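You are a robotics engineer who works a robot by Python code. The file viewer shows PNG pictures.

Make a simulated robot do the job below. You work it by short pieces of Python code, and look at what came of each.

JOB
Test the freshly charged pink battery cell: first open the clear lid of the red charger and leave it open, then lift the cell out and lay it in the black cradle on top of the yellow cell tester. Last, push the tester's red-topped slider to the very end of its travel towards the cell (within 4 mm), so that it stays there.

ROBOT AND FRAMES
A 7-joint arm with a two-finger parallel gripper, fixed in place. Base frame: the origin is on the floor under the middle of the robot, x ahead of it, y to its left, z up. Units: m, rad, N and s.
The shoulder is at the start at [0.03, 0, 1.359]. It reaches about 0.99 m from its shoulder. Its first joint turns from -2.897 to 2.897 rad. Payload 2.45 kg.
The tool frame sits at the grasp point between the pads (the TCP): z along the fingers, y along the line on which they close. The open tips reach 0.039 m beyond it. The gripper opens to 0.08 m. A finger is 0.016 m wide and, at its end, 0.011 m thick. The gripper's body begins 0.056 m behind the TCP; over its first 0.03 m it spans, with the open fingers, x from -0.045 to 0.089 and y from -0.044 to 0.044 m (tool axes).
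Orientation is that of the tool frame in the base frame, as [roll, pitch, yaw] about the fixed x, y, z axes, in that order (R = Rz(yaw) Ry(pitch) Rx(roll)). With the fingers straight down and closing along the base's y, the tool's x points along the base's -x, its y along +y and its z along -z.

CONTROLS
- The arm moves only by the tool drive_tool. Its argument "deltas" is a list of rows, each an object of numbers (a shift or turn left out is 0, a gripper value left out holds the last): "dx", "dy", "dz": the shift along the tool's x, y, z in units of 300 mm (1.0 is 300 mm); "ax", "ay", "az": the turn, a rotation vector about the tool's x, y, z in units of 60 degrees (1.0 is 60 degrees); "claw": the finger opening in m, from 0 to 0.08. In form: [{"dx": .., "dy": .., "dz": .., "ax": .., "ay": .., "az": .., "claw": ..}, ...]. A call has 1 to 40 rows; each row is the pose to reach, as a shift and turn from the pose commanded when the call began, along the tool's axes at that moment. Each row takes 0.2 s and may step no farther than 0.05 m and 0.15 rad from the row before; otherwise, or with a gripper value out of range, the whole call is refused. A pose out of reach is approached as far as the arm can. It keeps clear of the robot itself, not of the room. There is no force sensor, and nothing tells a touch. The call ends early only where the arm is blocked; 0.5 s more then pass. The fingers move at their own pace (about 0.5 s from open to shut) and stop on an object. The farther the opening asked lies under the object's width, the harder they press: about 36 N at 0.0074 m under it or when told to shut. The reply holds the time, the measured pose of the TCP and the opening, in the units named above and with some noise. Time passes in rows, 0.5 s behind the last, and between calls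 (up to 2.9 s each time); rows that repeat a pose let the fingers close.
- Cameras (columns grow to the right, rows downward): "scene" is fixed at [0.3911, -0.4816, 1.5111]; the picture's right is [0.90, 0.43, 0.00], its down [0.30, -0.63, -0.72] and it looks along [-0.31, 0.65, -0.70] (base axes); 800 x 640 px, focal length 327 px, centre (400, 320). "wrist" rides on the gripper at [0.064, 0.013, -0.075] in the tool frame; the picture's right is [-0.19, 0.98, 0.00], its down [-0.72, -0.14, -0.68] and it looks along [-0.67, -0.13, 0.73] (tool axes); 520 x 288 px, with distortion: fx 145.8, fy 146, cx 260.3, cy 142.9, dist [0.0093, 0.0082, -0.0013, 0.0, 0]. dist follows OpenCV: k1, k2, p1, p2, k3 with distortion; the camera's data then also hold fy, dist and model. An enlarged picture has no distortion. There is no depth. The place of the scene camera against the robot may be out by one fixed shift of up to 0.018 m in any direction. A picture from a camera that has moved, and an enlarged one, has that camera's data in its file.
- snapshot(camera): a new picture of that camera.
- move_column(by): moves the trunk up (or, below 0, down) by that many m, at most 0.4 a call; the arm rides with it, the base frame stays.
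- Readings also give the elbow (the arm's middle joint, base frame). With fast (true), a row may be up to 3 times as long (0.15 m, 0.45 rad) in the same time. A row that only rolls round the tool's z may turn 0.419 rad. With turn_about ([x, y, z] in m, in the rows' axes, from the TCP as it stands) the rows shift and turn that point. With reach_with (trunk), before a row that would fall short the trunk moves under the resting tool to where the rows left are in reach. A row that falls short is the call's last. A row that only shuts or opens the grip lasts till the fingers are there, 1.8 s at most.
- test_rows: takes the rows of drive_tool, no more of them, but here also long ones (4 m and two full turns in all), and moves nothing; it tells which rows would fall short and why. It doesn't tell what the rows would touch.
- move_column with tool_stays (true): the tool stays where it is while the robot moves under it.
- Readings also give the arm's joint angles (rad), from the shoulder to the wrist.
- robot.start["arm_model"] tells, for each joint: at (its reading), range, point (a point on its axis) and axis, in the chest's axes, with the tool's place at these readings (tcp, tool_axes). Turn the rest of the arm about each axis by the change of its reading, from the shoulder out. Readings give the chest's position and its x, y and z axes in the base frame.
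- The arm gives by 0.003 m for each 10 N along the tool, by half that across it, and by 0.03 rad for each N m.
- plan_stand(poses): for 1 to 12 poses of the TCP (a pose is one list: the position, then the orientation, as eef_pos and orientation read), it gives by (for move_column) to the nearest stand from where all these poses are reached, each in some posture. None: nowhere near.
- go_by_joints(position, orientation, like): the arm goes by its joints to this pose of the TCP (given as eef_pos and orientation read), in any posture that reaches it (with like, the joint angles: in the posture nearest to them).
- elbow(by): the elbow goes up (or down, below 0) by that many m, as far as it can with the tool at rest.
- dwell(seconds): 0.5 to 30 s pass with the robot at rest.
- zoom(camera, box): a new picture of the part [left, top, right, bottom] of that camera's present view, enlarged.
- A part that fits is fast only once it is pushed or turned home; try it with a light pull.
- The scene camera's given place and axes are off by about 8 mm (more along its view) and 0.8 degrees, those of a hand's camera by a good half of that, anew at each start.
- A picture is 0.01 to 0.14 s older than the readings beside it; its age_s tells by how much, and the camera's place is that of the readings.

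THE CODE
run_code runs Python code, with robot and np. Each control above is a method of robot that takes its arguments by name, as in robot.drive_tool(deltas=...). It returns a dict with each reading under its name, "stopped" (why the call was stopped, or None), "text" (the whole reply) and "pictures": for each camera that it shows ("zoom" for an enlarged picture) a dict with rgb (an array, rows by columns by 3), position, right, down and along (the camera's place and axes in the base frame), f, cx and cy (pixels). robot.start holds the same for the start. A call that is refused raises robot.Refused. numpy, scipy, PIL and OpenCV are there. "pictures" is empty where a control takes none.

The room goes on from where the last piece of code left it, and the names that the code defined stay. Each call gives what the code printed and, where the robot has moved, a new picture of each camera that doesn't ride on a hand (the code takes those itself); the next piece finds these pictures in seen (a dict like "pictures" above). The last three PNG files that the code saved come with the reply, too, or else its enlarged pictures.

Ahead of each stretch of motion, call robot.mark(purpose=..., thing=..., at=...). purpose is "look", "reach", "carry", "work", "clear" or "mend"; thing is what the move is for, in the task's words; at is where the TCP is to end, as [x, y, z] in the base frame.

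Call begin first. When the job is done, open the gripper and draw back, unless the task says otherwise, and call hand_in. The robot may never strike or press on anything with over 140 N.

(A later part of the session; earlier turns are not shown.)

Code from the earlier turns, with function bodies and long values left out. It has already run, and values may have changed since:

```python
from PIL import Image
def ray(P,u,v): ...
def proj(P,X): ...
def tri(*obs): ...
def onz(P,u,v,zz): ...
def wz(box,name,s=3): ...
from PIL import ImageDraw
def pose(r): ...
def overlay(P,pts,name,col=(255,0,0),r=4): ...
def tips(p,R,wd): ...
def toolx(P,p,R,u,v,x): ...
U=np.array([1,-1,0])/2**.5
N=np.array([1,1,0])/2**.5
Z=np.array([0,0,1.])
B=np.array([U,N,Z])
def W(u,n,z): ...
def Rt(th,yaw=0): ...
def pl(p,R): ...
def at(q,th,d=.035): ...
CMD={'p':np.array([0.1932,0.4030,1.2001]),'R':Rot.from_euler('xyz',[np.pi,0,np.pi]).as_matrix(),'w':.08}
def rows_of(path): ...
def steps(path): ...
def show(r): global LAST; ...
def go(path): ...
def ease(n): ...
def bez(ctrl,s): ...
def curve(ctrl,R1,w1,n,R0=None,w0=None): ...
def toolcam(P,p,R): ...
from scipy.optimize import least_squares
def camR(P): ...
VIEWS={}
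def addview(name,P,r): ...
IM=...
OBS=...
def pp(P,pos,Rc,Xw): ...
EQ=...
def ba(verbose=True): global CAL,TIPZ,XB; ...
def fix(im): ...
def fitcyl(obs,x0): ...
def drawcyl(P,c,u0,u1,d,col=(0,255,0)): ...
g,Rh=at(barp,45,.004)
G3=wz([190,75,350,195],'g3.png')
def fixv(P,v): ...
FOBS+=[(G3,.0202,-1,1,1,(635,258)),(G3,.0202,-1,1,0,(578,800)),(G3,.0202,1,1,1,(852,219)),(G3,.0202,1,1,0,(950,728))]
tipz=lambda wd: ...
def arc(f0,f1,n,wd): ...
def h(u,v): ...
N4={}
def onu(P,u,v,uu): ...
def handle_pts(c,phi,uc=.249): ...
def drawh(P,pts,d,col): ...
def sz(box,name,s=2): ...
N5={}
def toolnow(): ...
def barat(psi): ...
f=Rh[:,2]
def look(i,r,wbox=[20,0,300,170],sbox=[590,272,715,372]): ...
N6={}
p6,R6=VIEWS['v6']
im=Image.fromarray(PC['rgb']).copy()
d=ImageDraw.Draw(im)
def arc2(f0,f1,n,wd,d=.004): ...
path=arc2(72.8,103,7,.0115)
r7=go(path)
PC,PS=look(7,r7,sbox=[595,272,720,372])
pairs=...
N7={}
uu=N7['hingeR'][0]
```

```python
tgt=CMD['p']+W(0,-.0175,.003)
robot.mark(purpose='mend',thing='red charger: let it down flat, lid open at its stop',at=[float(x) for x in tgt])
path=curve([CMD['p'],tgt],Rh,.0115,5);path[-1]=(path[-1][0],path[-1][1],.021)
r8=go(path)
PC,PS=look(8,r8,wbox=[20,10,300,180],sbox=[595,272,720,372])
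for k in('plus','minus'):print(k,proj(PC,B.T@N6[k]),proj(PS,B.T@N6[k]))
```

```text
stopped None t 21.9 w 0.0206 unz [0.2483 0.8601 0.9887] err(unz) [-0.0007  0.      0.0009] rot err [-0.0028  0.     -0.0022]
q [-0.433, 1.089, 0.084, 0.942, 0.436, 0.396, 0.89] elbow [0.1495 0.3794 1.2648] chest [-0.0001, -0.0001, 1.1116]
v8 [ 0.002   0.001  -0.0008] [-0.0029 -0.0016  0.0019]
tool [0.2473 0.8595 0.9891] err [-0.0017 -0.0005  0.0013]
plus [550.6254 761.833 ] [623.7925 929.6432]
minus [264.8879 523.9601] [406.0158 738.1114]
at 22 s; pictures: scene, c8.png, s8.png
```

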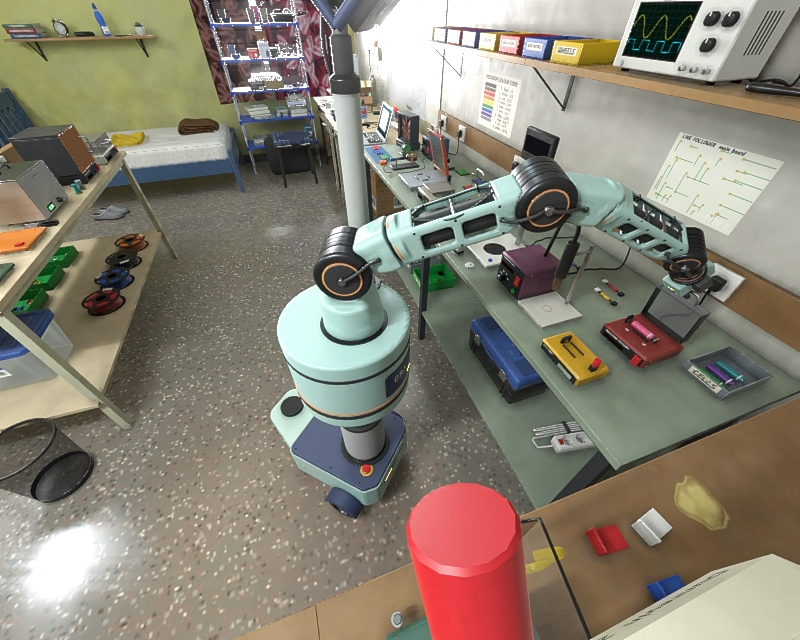

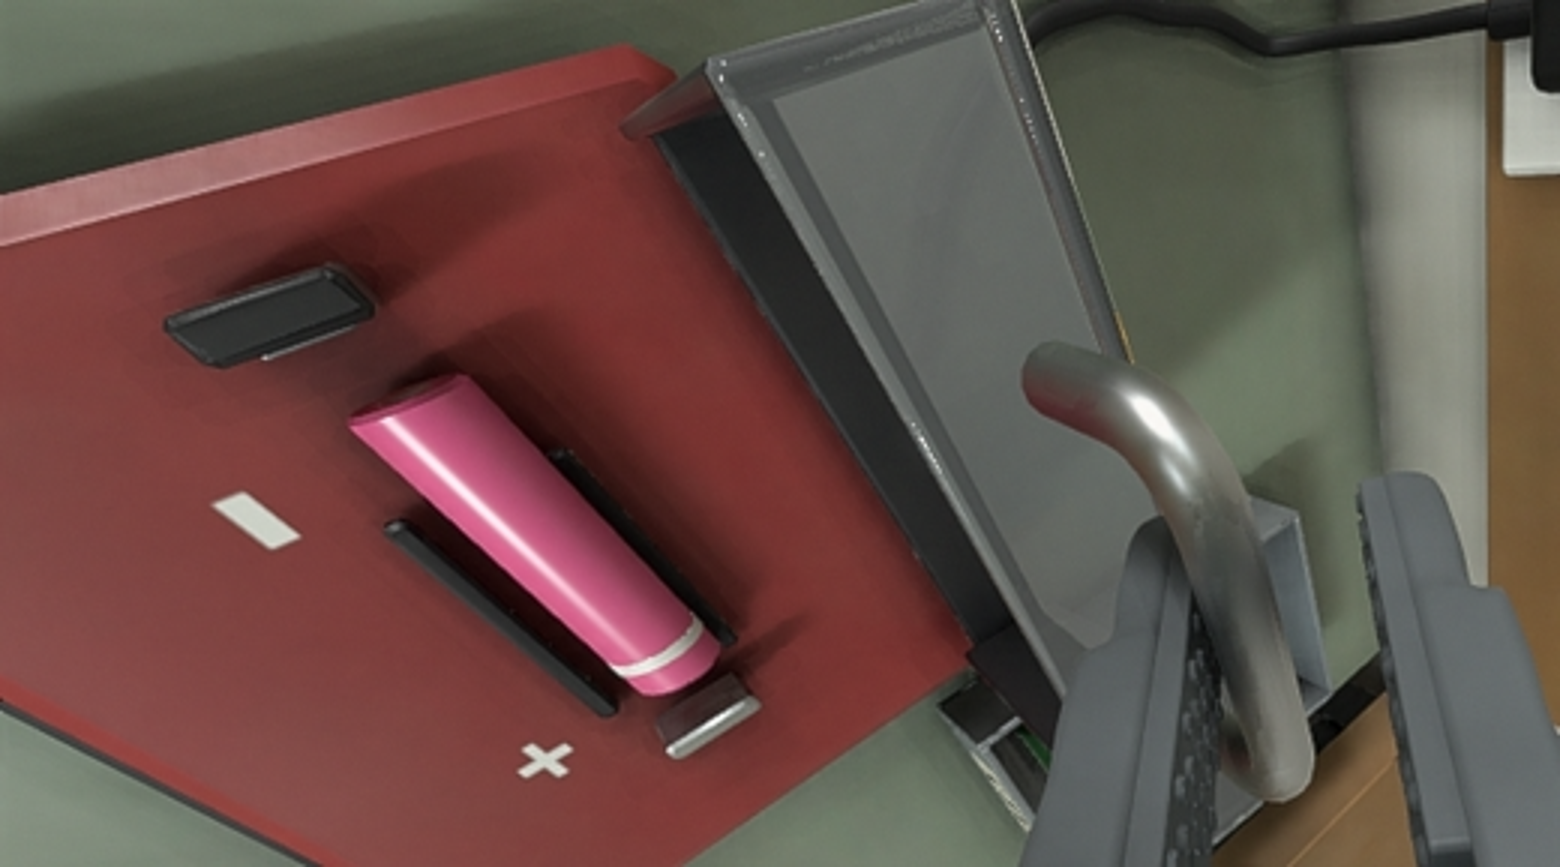

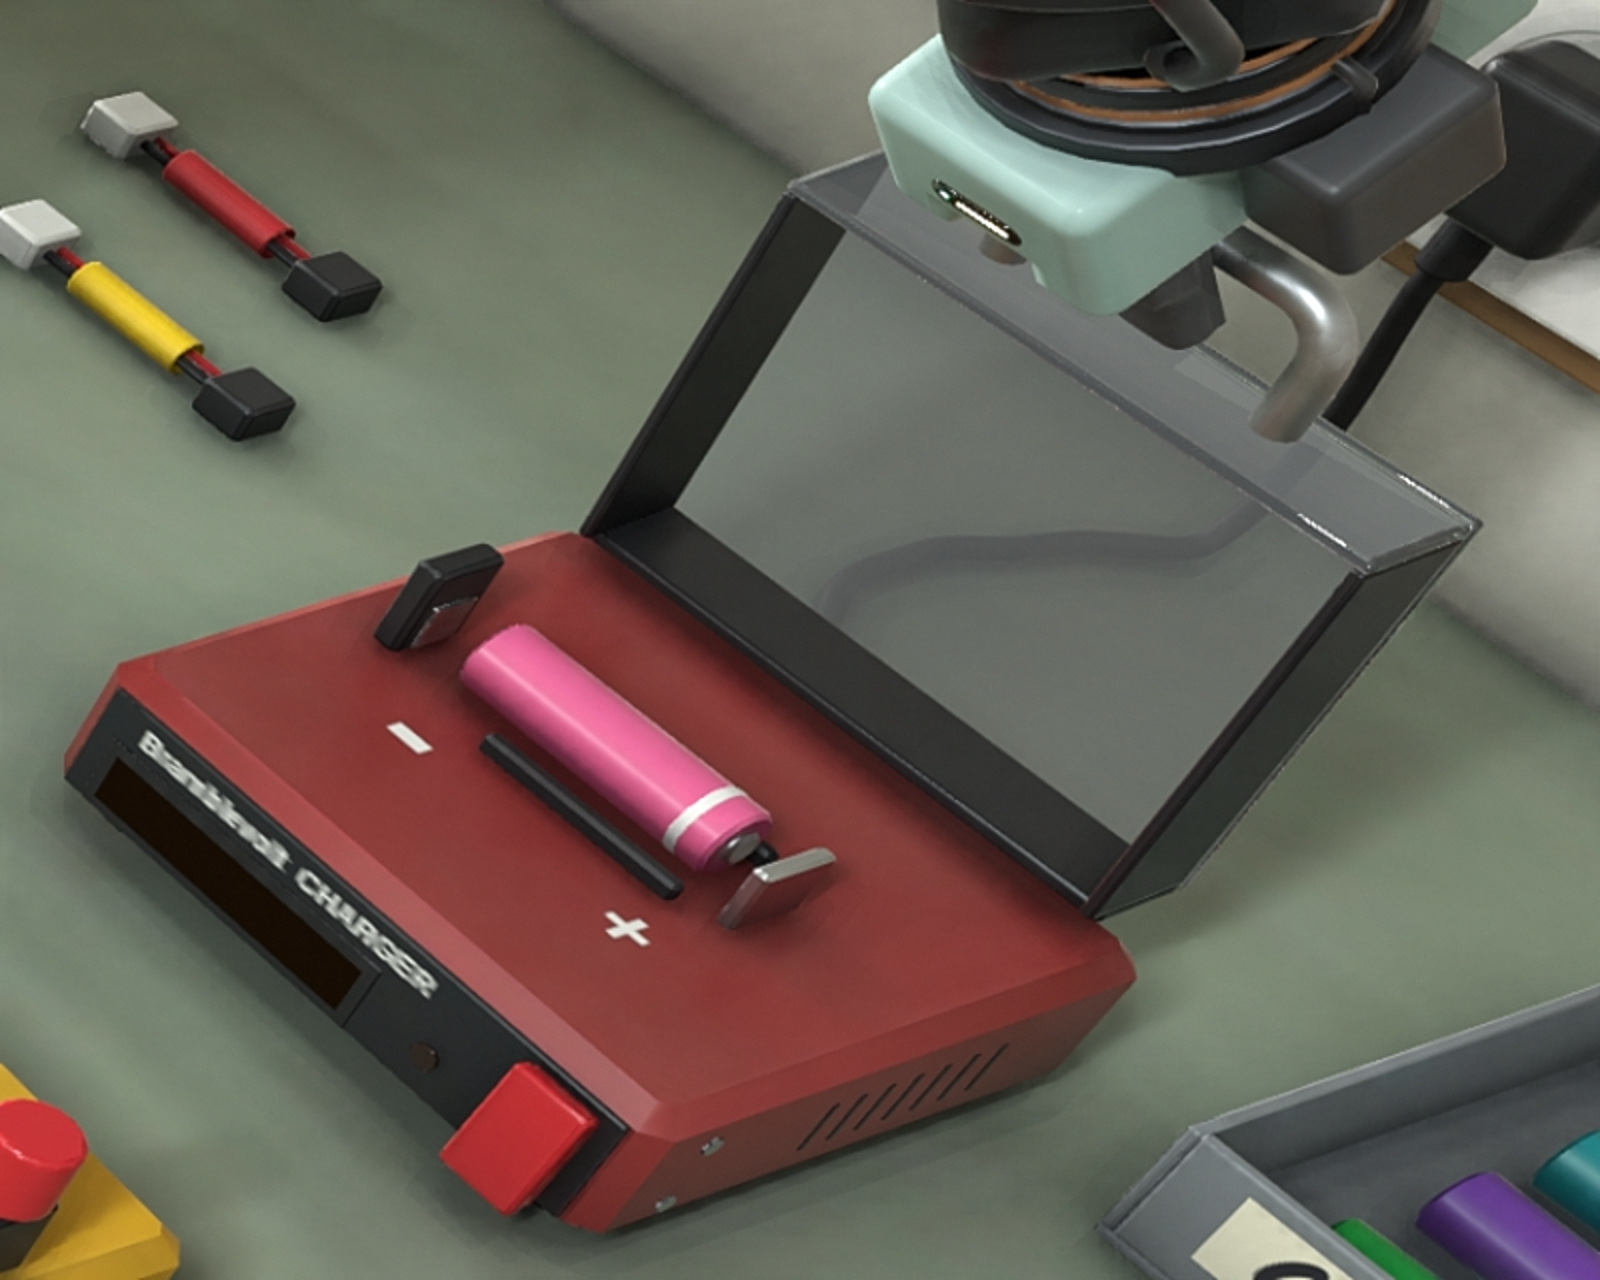

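```python
pairs={'minus':((256,521),(409,738)),'plus':((545,760),(627,930)),'lidFLbot':((708,63),(792,187)),'crailF0':((398,530),(490,744)),'crailF1':((607,706),(674,890)),'hingeL':((622,128),(582,531)),'hingeR':((968,657),(1090,915)),'crailB1':((726,636),(766,855))}
N8={}
for k,(a,b) in pairs.items():
    x,r=tri((PC,*a),(PS,*b));N8[k]=B@x;print(k,B@x,r,N6.get(k))
dd=N8['lidFLbot']-N8['hingeL'];e=N8['hingeL']-N8['minus']
a1=np.degrees(np.arctan2(dd[2],-dd[1]));a2=np.degrees(np.arctan2(e[2],e[1]));print(a1,a2,a1+a2)
import cv2
def pinkpts(P):
    hsv=cv2.cvtColor(P['rgb'],cv2.COLOR_RGB2HSV).astype(int);rgb=P['rgb'].astype(int)
    m=((rgb[...,2]>rgb[...,1]+12)&(rgb[...,0]>rgb[...,2]+20)&(rgb[...,0]>90)).astype(np.uint8)
    m=cv2.morphologyEx(m,cv2.MORPH_OPEN,np.ones((3,3),np.uint8));m=cv2.morphologyEx(m,cv2.MORPH_CLOSE,np.ones((31,31),np.uint8))
    cs,_=cv2.findContours(m,cv2.RETR_EXTERNAL,cv2.CHAIN_APPROX_NONE);c=max(cs,key=cv2.contourArea)
    return cv2.convexHull(c)[:,0,:].astype(float)
def cylpts(x):
    c=W(x[0],x[1],x[2]);ax=np.cos(x[3])*U+np.sin(x[3])*N;ax=ax+(x[6] if len(x)>6 else 0)*Z;s=np.cross(Z,ax);s/=np.linalg.norm(s);t=np.cross(ax,s)
    a=np.linspace(0,2*np.pi,60,endpoint=False)
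    return np.array([c+e*x[4]/2*ax+x[5]*(np.cos(b)*s+np.sin(b)*t) for e in(-1,1) for b in a])
def projs(P,Xs):
    d=Xs-P['position'];zz=d@P['along'];return np.c_[P['cx']+P['f']*(d@P['right'])/zz,P['cy']+P['f']*(d@P['down'])/zz]
DIRS=np.array([[np.cos(a),np.sin(a)] for a in np.linspace(0,2*np.pi,72,endpoint=False)])
def fitcell(Ps,x0,name='cell'):
    hs=[pinkpts(P) for P in Ps]
    def res(x): return np.concatenate([((projs(P,cylpts(x))@DIRS.T).max(0)-(h_@DIRS.T).max(0))/3 for P,h_ in zip(Ps,hs)])
    s=least_squares(res,x0,x_scale=.001,loss='soft_l1');print('cell',s.x,'yaw deg',np.degrees(s.x[3]),'rms px',3*np.sqrt(np.mean(s.fun**2)))
    ims=[]
    for P,h_ in zip(Ps,hs):
        im=Image.fromarray(P['rgb']).copy();d=ImageDraw.Draw(im);q=projs(P,cylpts(s.x))
        d.line([tuple(a) for a in q[:60]],fill=(0,255,0));d.line([tuple(a) for a in q[60:]],fill=(0,255,0));d.polygon([tuple(a) for a in h_],outline=(0,255,255))
        c=q.mean(0);ims.append(im.crop((int(c[0])-280,int(c[1])-250,int(c[0])+280,int(c[1])+250)))
    o=Image.new('RGB',(560*len(ims),500))
    for i,im in enumerate(ims):o.paste(im,(560*i,0))
    o.save(name+'.png');return s.x
xc=fitcell([PC,PS,fixv(IM['C6'][0],'v6')],[.242,.792,.854,.02,.062,.009])
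```

```text
minus [0.2187 0.7653 0.8448] [0.0007, 0.0007] [0.2189 0.7653 0.8445]
plus [0.2789 0.7634 0.8445] [0.0008, 0.0008] [0.2791 0.7635 0.8445]
lidFLbot [0.1834 0.8384 0.9561] [0.0008, 0.0008] [0.184  0.8033 0.9464]
crailF0 [0.2274 0.7782 0.8469] [0.0007, 0.0007] [0.2277 0.778  0.847 ]
crailF1 [0.2744 0.7795 0.8469] [0.001, 0.001] [0.275  0.7793 0.8472]
hingeL [0.1841 0.8474 0.8528] [0.0009, 0.0009] None
hingeR [0.3121 0.85   0.8521] [0.0011, 0.0011] None
crailB1 [0.2736 0.8064 0.8474] [0.0009, 0.0009] None
85.00972835702298 5.541932326378985 90.55166068340196
cell [0.2404 0.7941 0.8543 0.0131 0.0622 0.0083] yaw deg 0.7482572484712414 rms px 2.6638789785857964
at 22 s; pictures: cell.png
```

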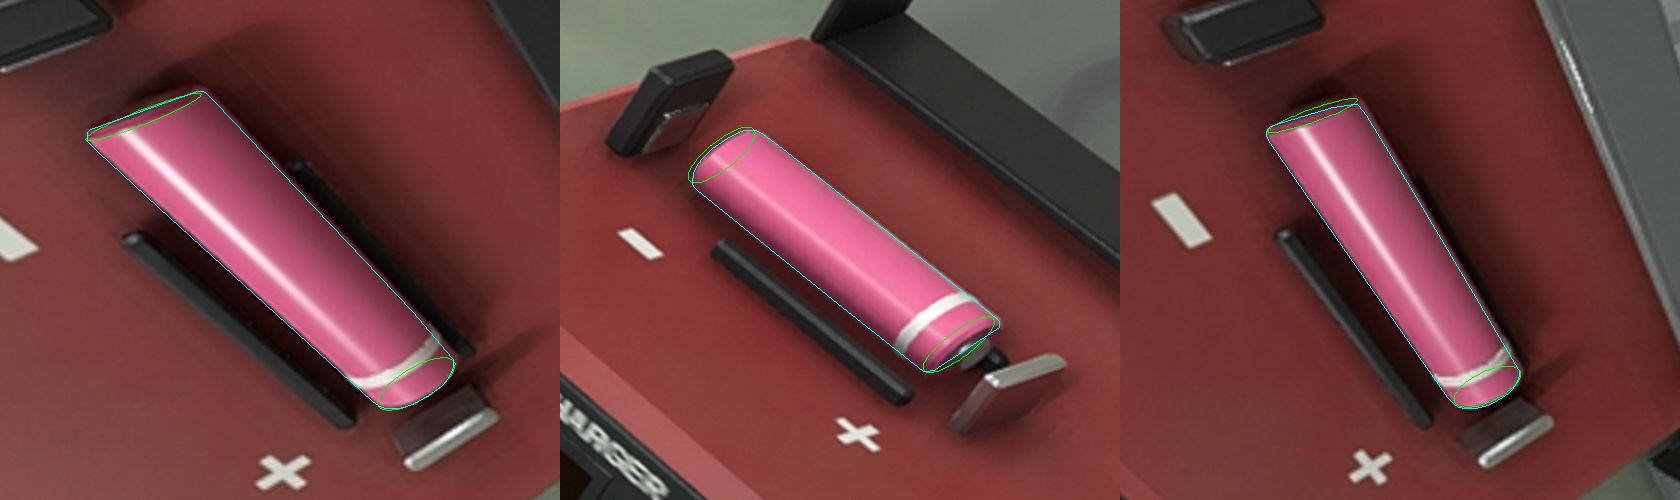

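```python
cellc=W(.2404,.7937,.8536);TH=8
tipz=lambda wd:.0141+.3125*wd
gcell,Rc8=at(cellc,TH,tipz(.018)-.0022)
hover=gcell-.024*Rc8[:,2]
ctrl=[CMD['p'],CMD['p']-.06*f,W(.244,.765,1.045),gcell-.12*Rc8[:,2],hover]
def sm(x):x=np.clip(x,0,1);return x*x*(3-2*x)
def mk(n):
    return [(bez(ctrl,s),Rt(45+(TH-45)*sm((s-.12)/.68)),.021 if s<.3 else .028) for s in ease(n)]
def hand2d(p,R,wd):
    t=tipz(wd);loc=[]
    for sy in(-1,1):
        for yy in(wd/2,wd/2+.011):loc+=[(sy*yy,zz) for zz in np.linspace(t-.02,t,8)]
        for yy in(wd/2,wd/2+.015):loc+=[(sy*yy,zz) for zz in np.linspace(-.056,t-.02,14)]
        loc+=[(sy*yy,-.056) for yy in np.linspace(0,.044,10)]+[(sy*.044,zz) for zz in np.linspace(-.086,-.056,8)]+[(sy*.05,zz) for zz in np.linspace(-.2,-.086,20)]
    return np.array([(B@(p+R@np.array([0,y,z_])))[1:] for y,z_ in loc])
lid=np.vstack([np.linspace((.848,.852),(.839,.956),30),np.linspace((.839,.956),(.868,.959),10)])
for p,R,wd in mk(16):
    H=hand2d(p,R,wd);print((B@p)[1:],round(np.min(np.linalg.norm(H[:,None]-lid[None],axis=2)),4),round(np.min(np.linalg.norm(H-np.array([.857,.985]),axis=1))-.005,4))
path=mk(16);print(steps(path),robot.test_rows(deltas=rows_of(path+[(gcell,Rc8,.023)]))['text'])
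```

```text
[0.8584 0.9894] 0.0016 0.0016
[0.8535 0.994 ] 0.0068 0.0016
[0.8455 1.0008] 0.0143 0.0026
[0.8347 1.0086] 0.0233 0.0102
[0.8222 1.0156] 0.0352 0.0211
[0.8092 1.02  ] 0.046 0.0293
[0.7973 1.0201] 0.0548 0.0339
[0.7879 1.0145] 0.0511 0.0364
[0.7819 1.0031] 0.0417 0.0399
[0.7793 0.9864] 0.0334 0.0438
[0.7794 0.9663] 0.0323 0.0455
[0.7813 0.9449] 0.0294 0.0404
[0.7837 0.925 ] 0.0287 0.0325
[0.7859 0.9088] 0.0225 0.032
[0.7874 0.8984] 0.0163 0.0275
[0.7879 0.8947] 0.0153 0.0266
(np.float64(0.021416680748767045), 0.13790714980282442) every row is in reach
at 22 s; pictures: scene
```

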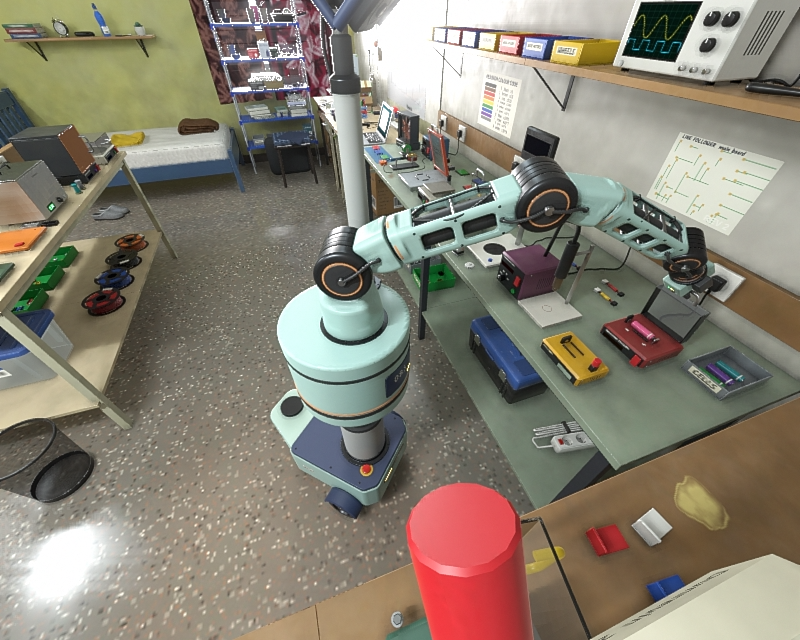

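```python
robot.mark(purpose='reach',thing='pink battery cell',at=[float(x) for x in gcell])
r9=go(path)
PC,PS=look(9,r9,wbox=[170,40,370,190],sbox=[595,272,720,372])
W9=robot.snapshot(camera='wrist')['pictures']['wrist'];Image.fromarray(W9['rgb']).resize((1560,864),Image.LANCZOS).save('w9.png')
for k in('plus','minus','crailF0','crailF1'):print(k,proj(PC,B.T@N8[k]),proj(PS,B.T@N8[k]))
```

```text
stopped None t 25.5 w 0.0281 unz [0.2397 0.7894 0.8942] err(unz) [-0.0007  0.0015 -0.0005] rot err [0.004  0.003  0.0018]
q [-0.548, 1.311, -0.182, 0.593, 0.243, 1.115, 1.203] elbow [0.1232 0.4098 1.1778] chest [0.0, -0.0001, 1.1116]
v9 [ 0.0001  0.0017 -0.0003] [ 0.0017 -0.0016  0.0008]
tool [0.2396 0.7886 0.8944] err [-0.0008  0.0007 -0.0004]
plus [624.894  575.3254] [622.6232 928.9516]
minus [518.1588 257.6131] [405.5552 736.4823]
crailF0 [625.3424 300.0306] [486.5936 742.7387]
crailF1 [704.1825 544.6053] [668.1782 888.7532]
at 25 s; pictures: scene, c9.png, s9.png, w9.png
```

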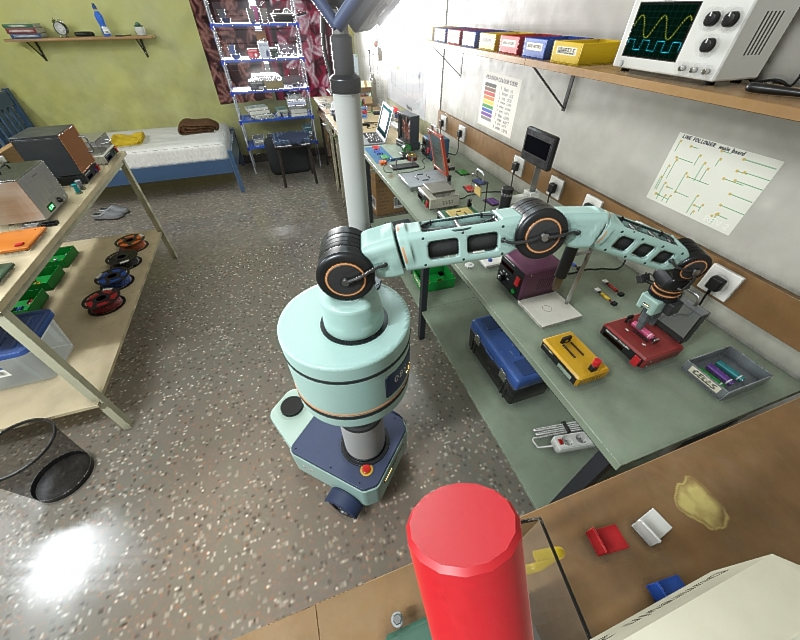

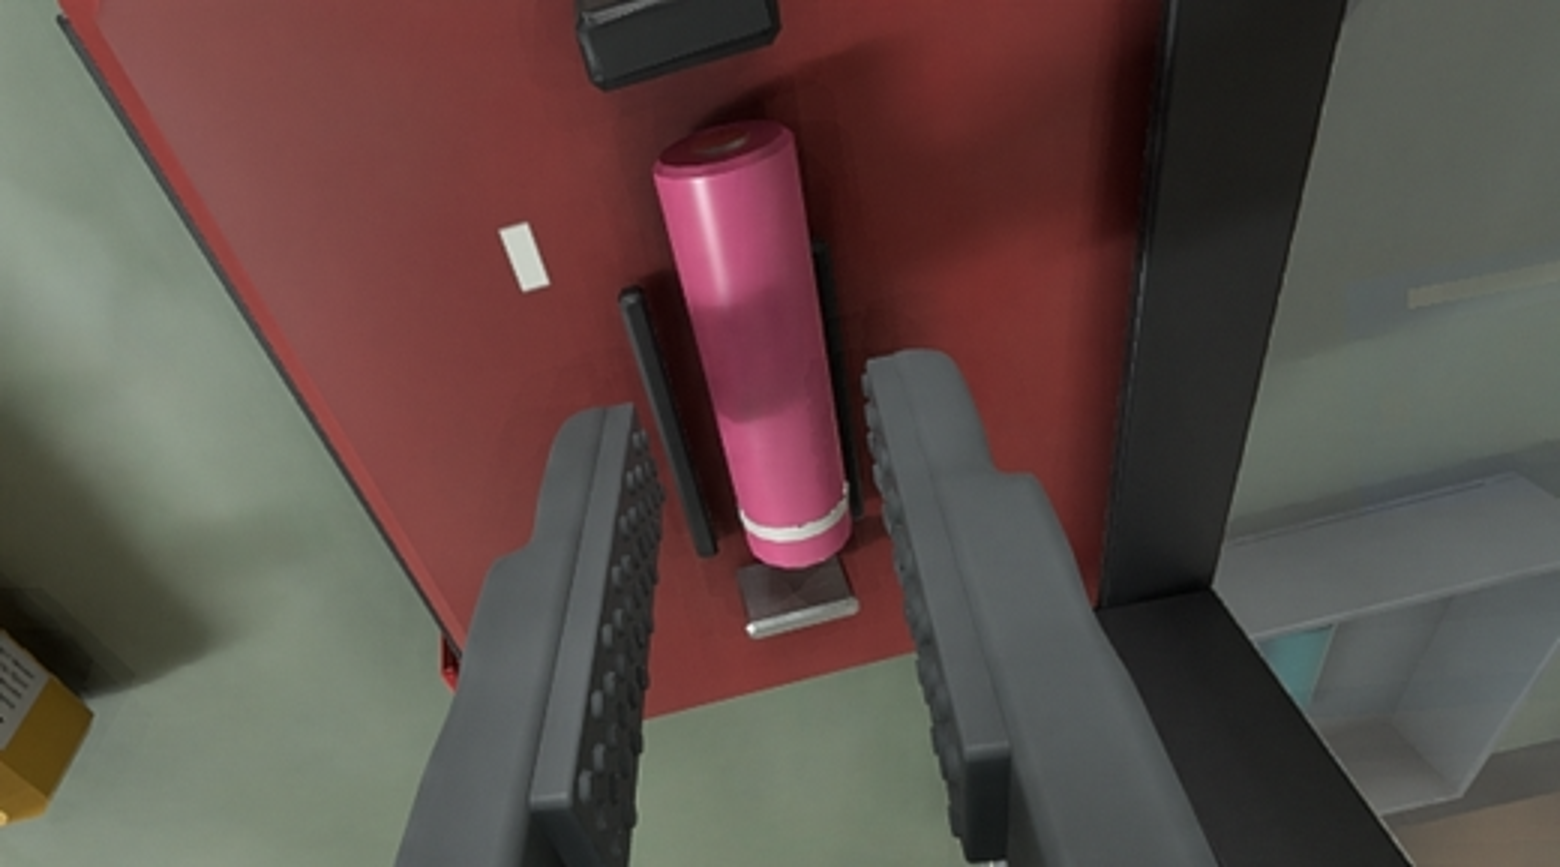

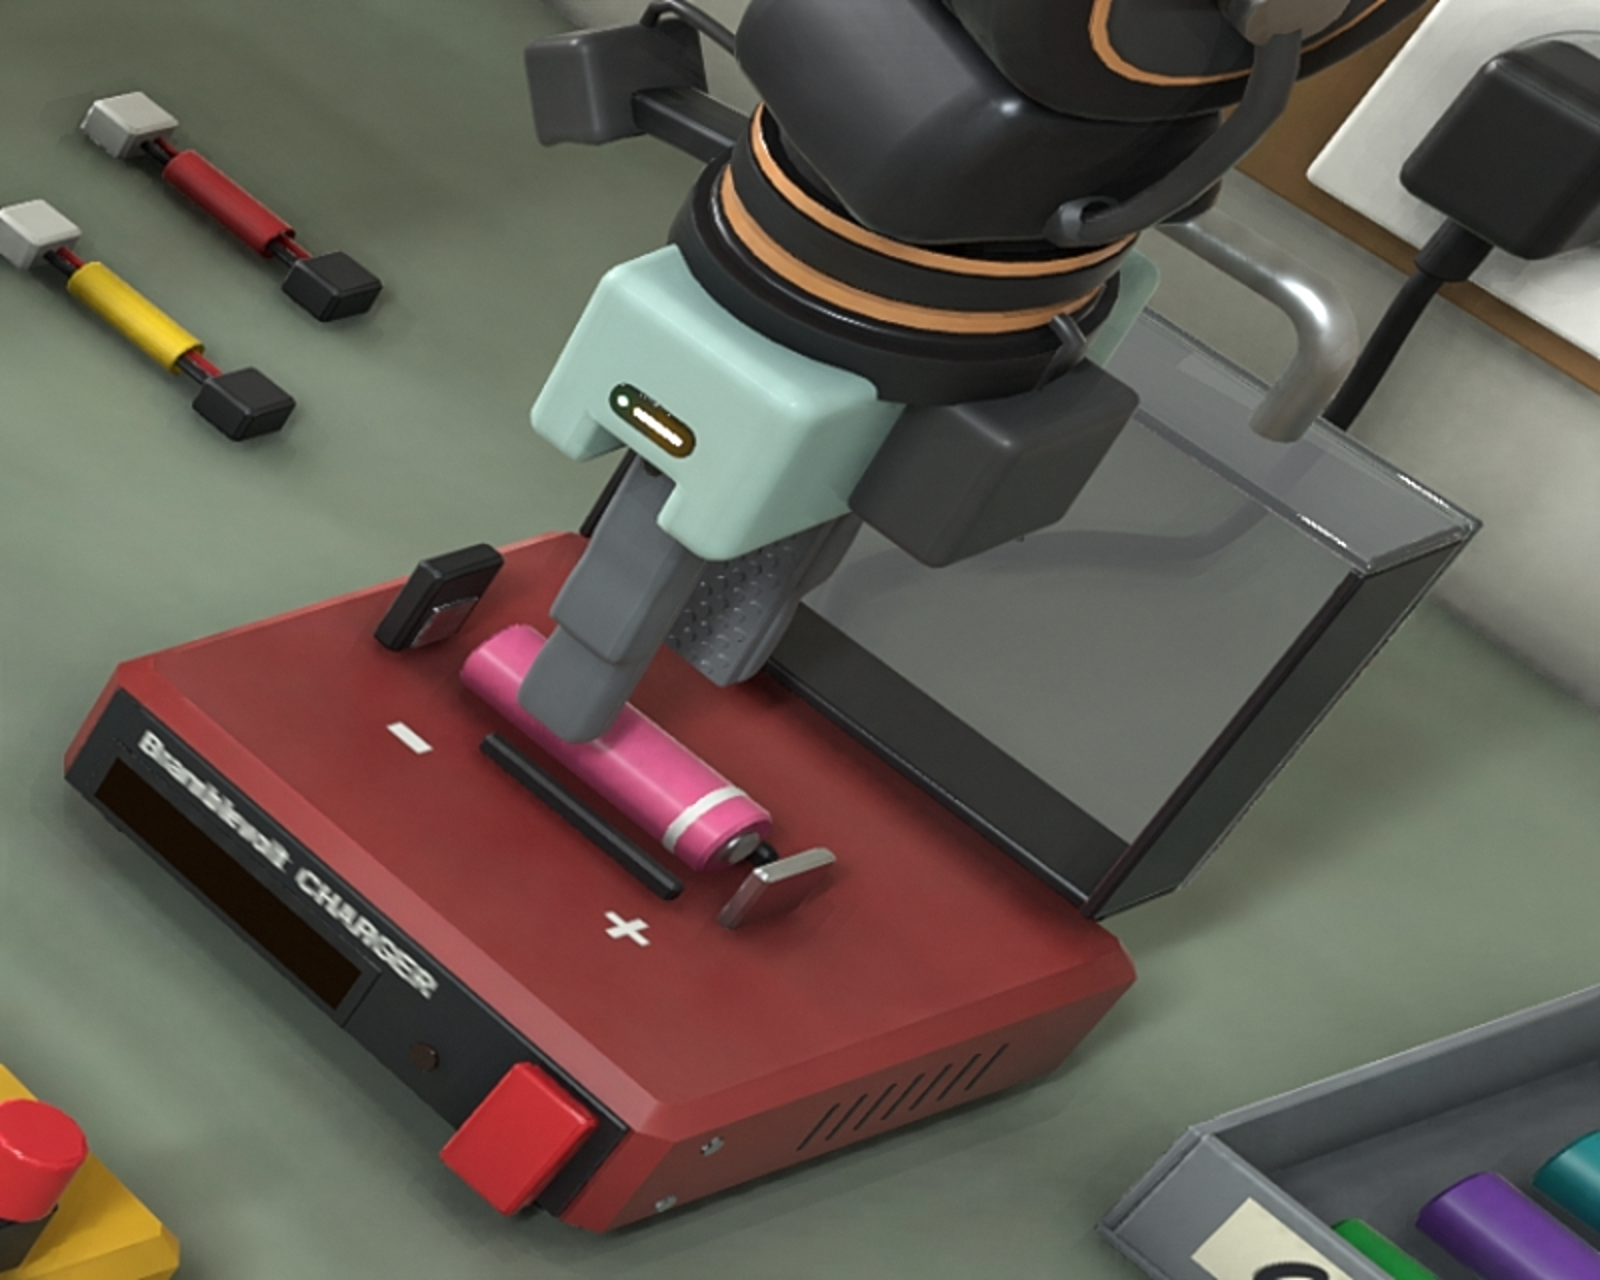

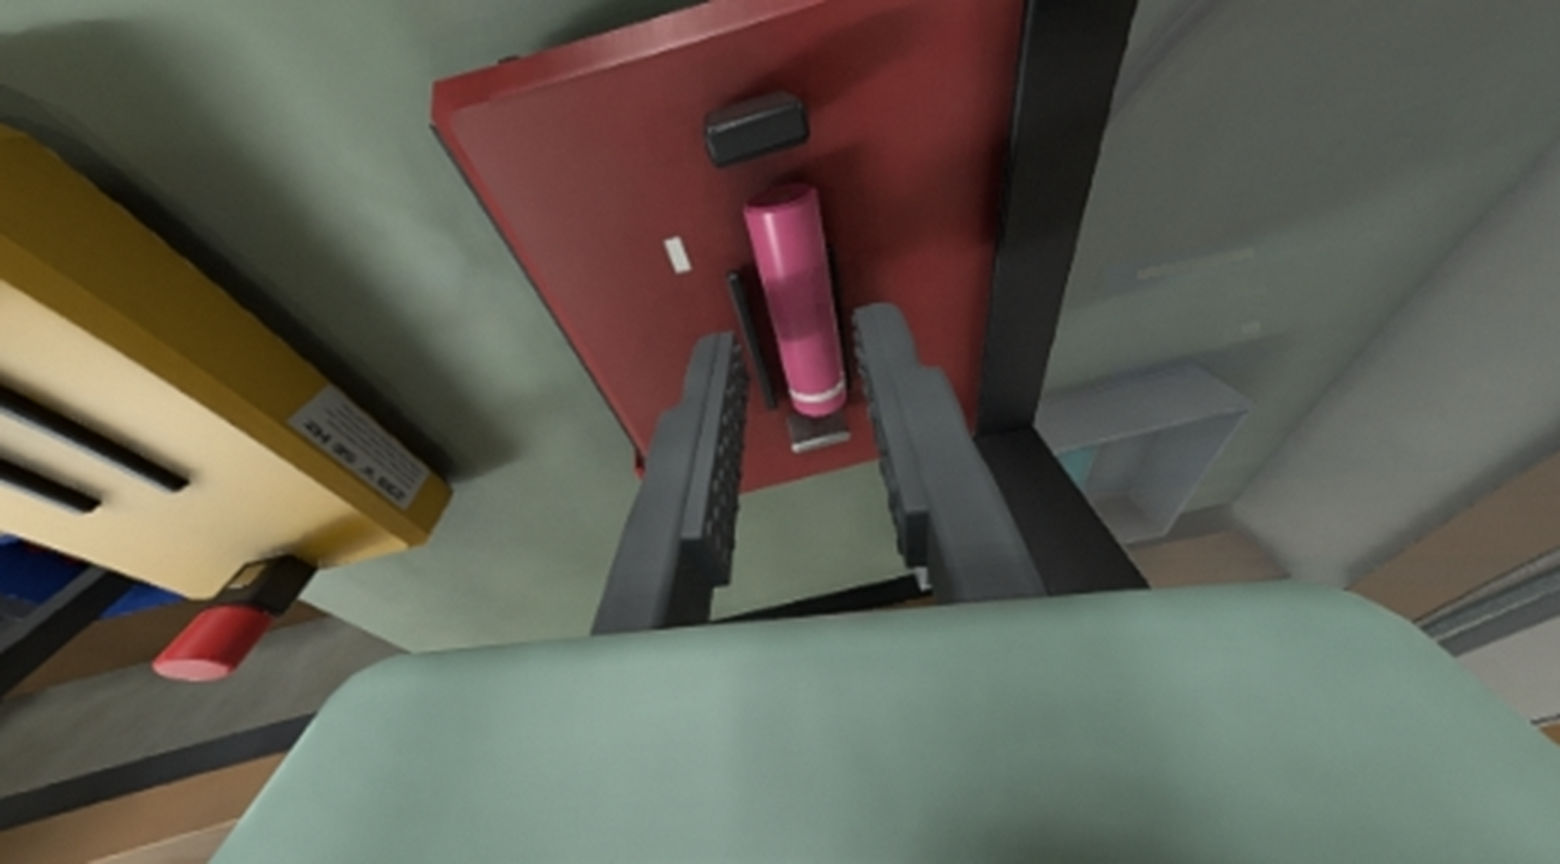

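```python
OBS.update({
'minus2':dict(C6=(603,440),C8=(256,521),C9=(525,257),SS8=(409,738)),
'plus2':dict(C6=(791,687),C8=(545,760),SS8=(627,930)),
'crF0':dict(C6=(707,458),C8=(398,530),C9=(631,299),SS8=(490,744)),
'crF1':dict(C6=(845,641),C8=(607,706),C9=(706,548),SS8=(674,890)),
'hingeR':dict(C8=(968,657),C9=(1098,610),SS8=(1090,915)),
})
FOBS=[o for o in FOBS if not(o[0] is G3 and o[2]==-1 and o[4]==0)]
C9=IM['C9'][0]
FOBS+=[(C9,.0281,-1,1,1,(633,404)),(C9,.0281,-1,1,0,(570,800)),(C9,.0281,1,1,1,(867,362)),(C9,.0281,1,1,0,(966,752))]
EQ+=[('minus2','minus',2),('plus2','plus',2)]
for v in('v4','v5','v7'):VIEWS.pop(v,None)
ba()
xc=fitcell([fix('C9'),fix('C8'),fix('SS8')],xc)
p9,R9=CAL['v']['v9'][:2];print('cell in tool',R9.T@(W(*xc[:3])-p9), 'tool err',B@(p9-CMD['p']))
print([ (k,round(v-tipz(k),4)) for k,v in TIPZ.items()])
```

```text
big lidFLtop WB [-0.7786  5.127 ]
 big slidertop WA [-1.1293  5.2312]
 big hingeR C8 [ 4.2948 -5.1212]
 big finger 0.08 -1 1 0 [-1.1144 -9.1824]
 big finger 0.03 -1 -1 0 [ 7.8863 -0.8383]
cost 21.983349808971813 wrist [-0.0039 -0.0049  0.0022  0.0038 -0.0083  0.0019] scene [ 0.0041 -0.005   0.0041  0.0041 -0.001  -0.0021] finger [0.0078 0.001  0.0588] {0.0202: np.float64(0.021072812141500512), 0.0281: np.float64(0.023228183269930792), 0.03: np.float64(0.023965104595587986), 0.08: np.float64(0.039421508621787484)}
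v0 [-0.     -0.0001 -0.0001 -0.0005  0.0012  0.0001]
v1 [ 0.0002 -0.0004 -0.0002 -0.0014 -0.0008 -0.0006]
v2 [-0.0005  0.0005  0.0002  0.0007  0.0007  0.0002]
v3 [ 0. -0. -0. -0. -0.  0.]
v6 [ 0.0002  0.0001  0.      0.0002 -0.0003  0.    ]
v8 [ 0.0005  0.0001  0.0002  0.     -0.0006  0.0005]
v9 [-0.0004 -0.0002 -0.0001 -0.0001  0.0002 -0.0003]
lidFLtop [0.1844 0.7165 0.8719]
lidFRtop [0.3134 0.7166 0.872 ]
lidBRtop [0.3129 0.8261 0.872 ]
lidBLtop [0.1842 0.8259 0.8719]
lidFLbot [0.1839 0.7166 0.845 ]
lidFRbot [0.3135 0.7164 0.8458]
plus [0.2784 0.7383 0.8441]
minus [0.2183 0.7414 0.8441]
led [0.2785 0.6985 0.819 ]
slidertop [0.2997 0.5699 0.8779]
railF [0.2525 0.557  0.8417]
railB [0.2526 0.5839 0.8417]
railF0 [0.2057 0.5563 0.8416]
railB0 [0.2055 0.5835 0.8416]
splate [0.2943 0.5705 0.8468]
poletop [0.039  0.7153 1.0273]
ringc [0.0396 0.6403 0.8109]
blue [-0.2528  0.6006  0.8219]
minus2 [0.2187 0.7657 0.8442]
plus2 [0.2788 0.7639 0.8441]
crF0 [0.2274 0.7786 0.8464]
crF1 [0.2746 0.7796 0.8469]
hingeR [0.3113 0.8521 0.851 ]
cell [0.2404 0.7949 0.8537 0.0099 0.0615 0.0085] yaw deg 0.5662687522707578 rms px 2.3598973933776275
cell in tool [-0.001   0.001   0.0411] tool err [-0.0009  0.0002 -0.0005]
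[(0.0202, np.float64(0.0007)), (0.0281, np.float64(0.0003)), (0.03, np.float64(0.0005)), (0.08, np.float64(0.0003))]
at 25 s; pictures: cell.png
```

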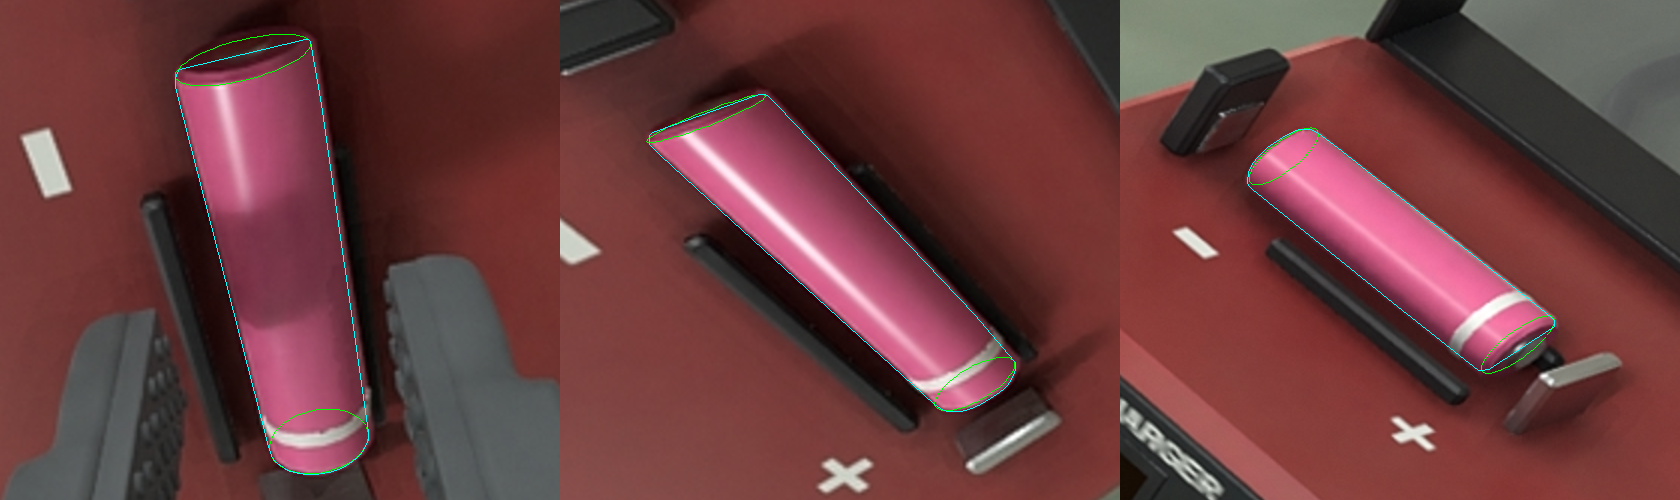

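```python
base=CMD['p']+Rc8@np.array([0,.001,0]);zt=Rc8[:,2]
g2=base+.0237*zt
robot.mark(purpose='reach',thing='pink battery cell',at=[float(x) for x in g2])
path=curve([CMD['p'],base+.008*zt,base+.0222*zt],Rc8,.024,5)+[(base+.0226*zt,Rc8,.012),(g2,Rc8,.012),(g2,Rc8,.012)]
r10=go(path)
PC,PS=look(10,r10,wbox=[170,40,370,190],sbox=[595,272,720,372])
```

```text
stopped None t 27.9 w 0.0176 unz [0.2401 0.7926 0.8729] err(unz) [-0.0003  0.0004  0.0015] rot err [0.002  0.002  0.0018]
q [-0.541, 1.375, -0.182, 0.513, 0.241, 1.129, 1.213] elbow [0.1253 0.4151 1.1495] chest [-0.0001, -0.0002, 1.1117]
v10 [ 0.0003  0.0022 -0.0006] [0.0005 0.0005 0.0006]
tool [0.2399 0.7915 0.8732] err [-0.0005 -0.0007  0.0018]
at 28 s; pictures: scene, c10.png, s10.png
```

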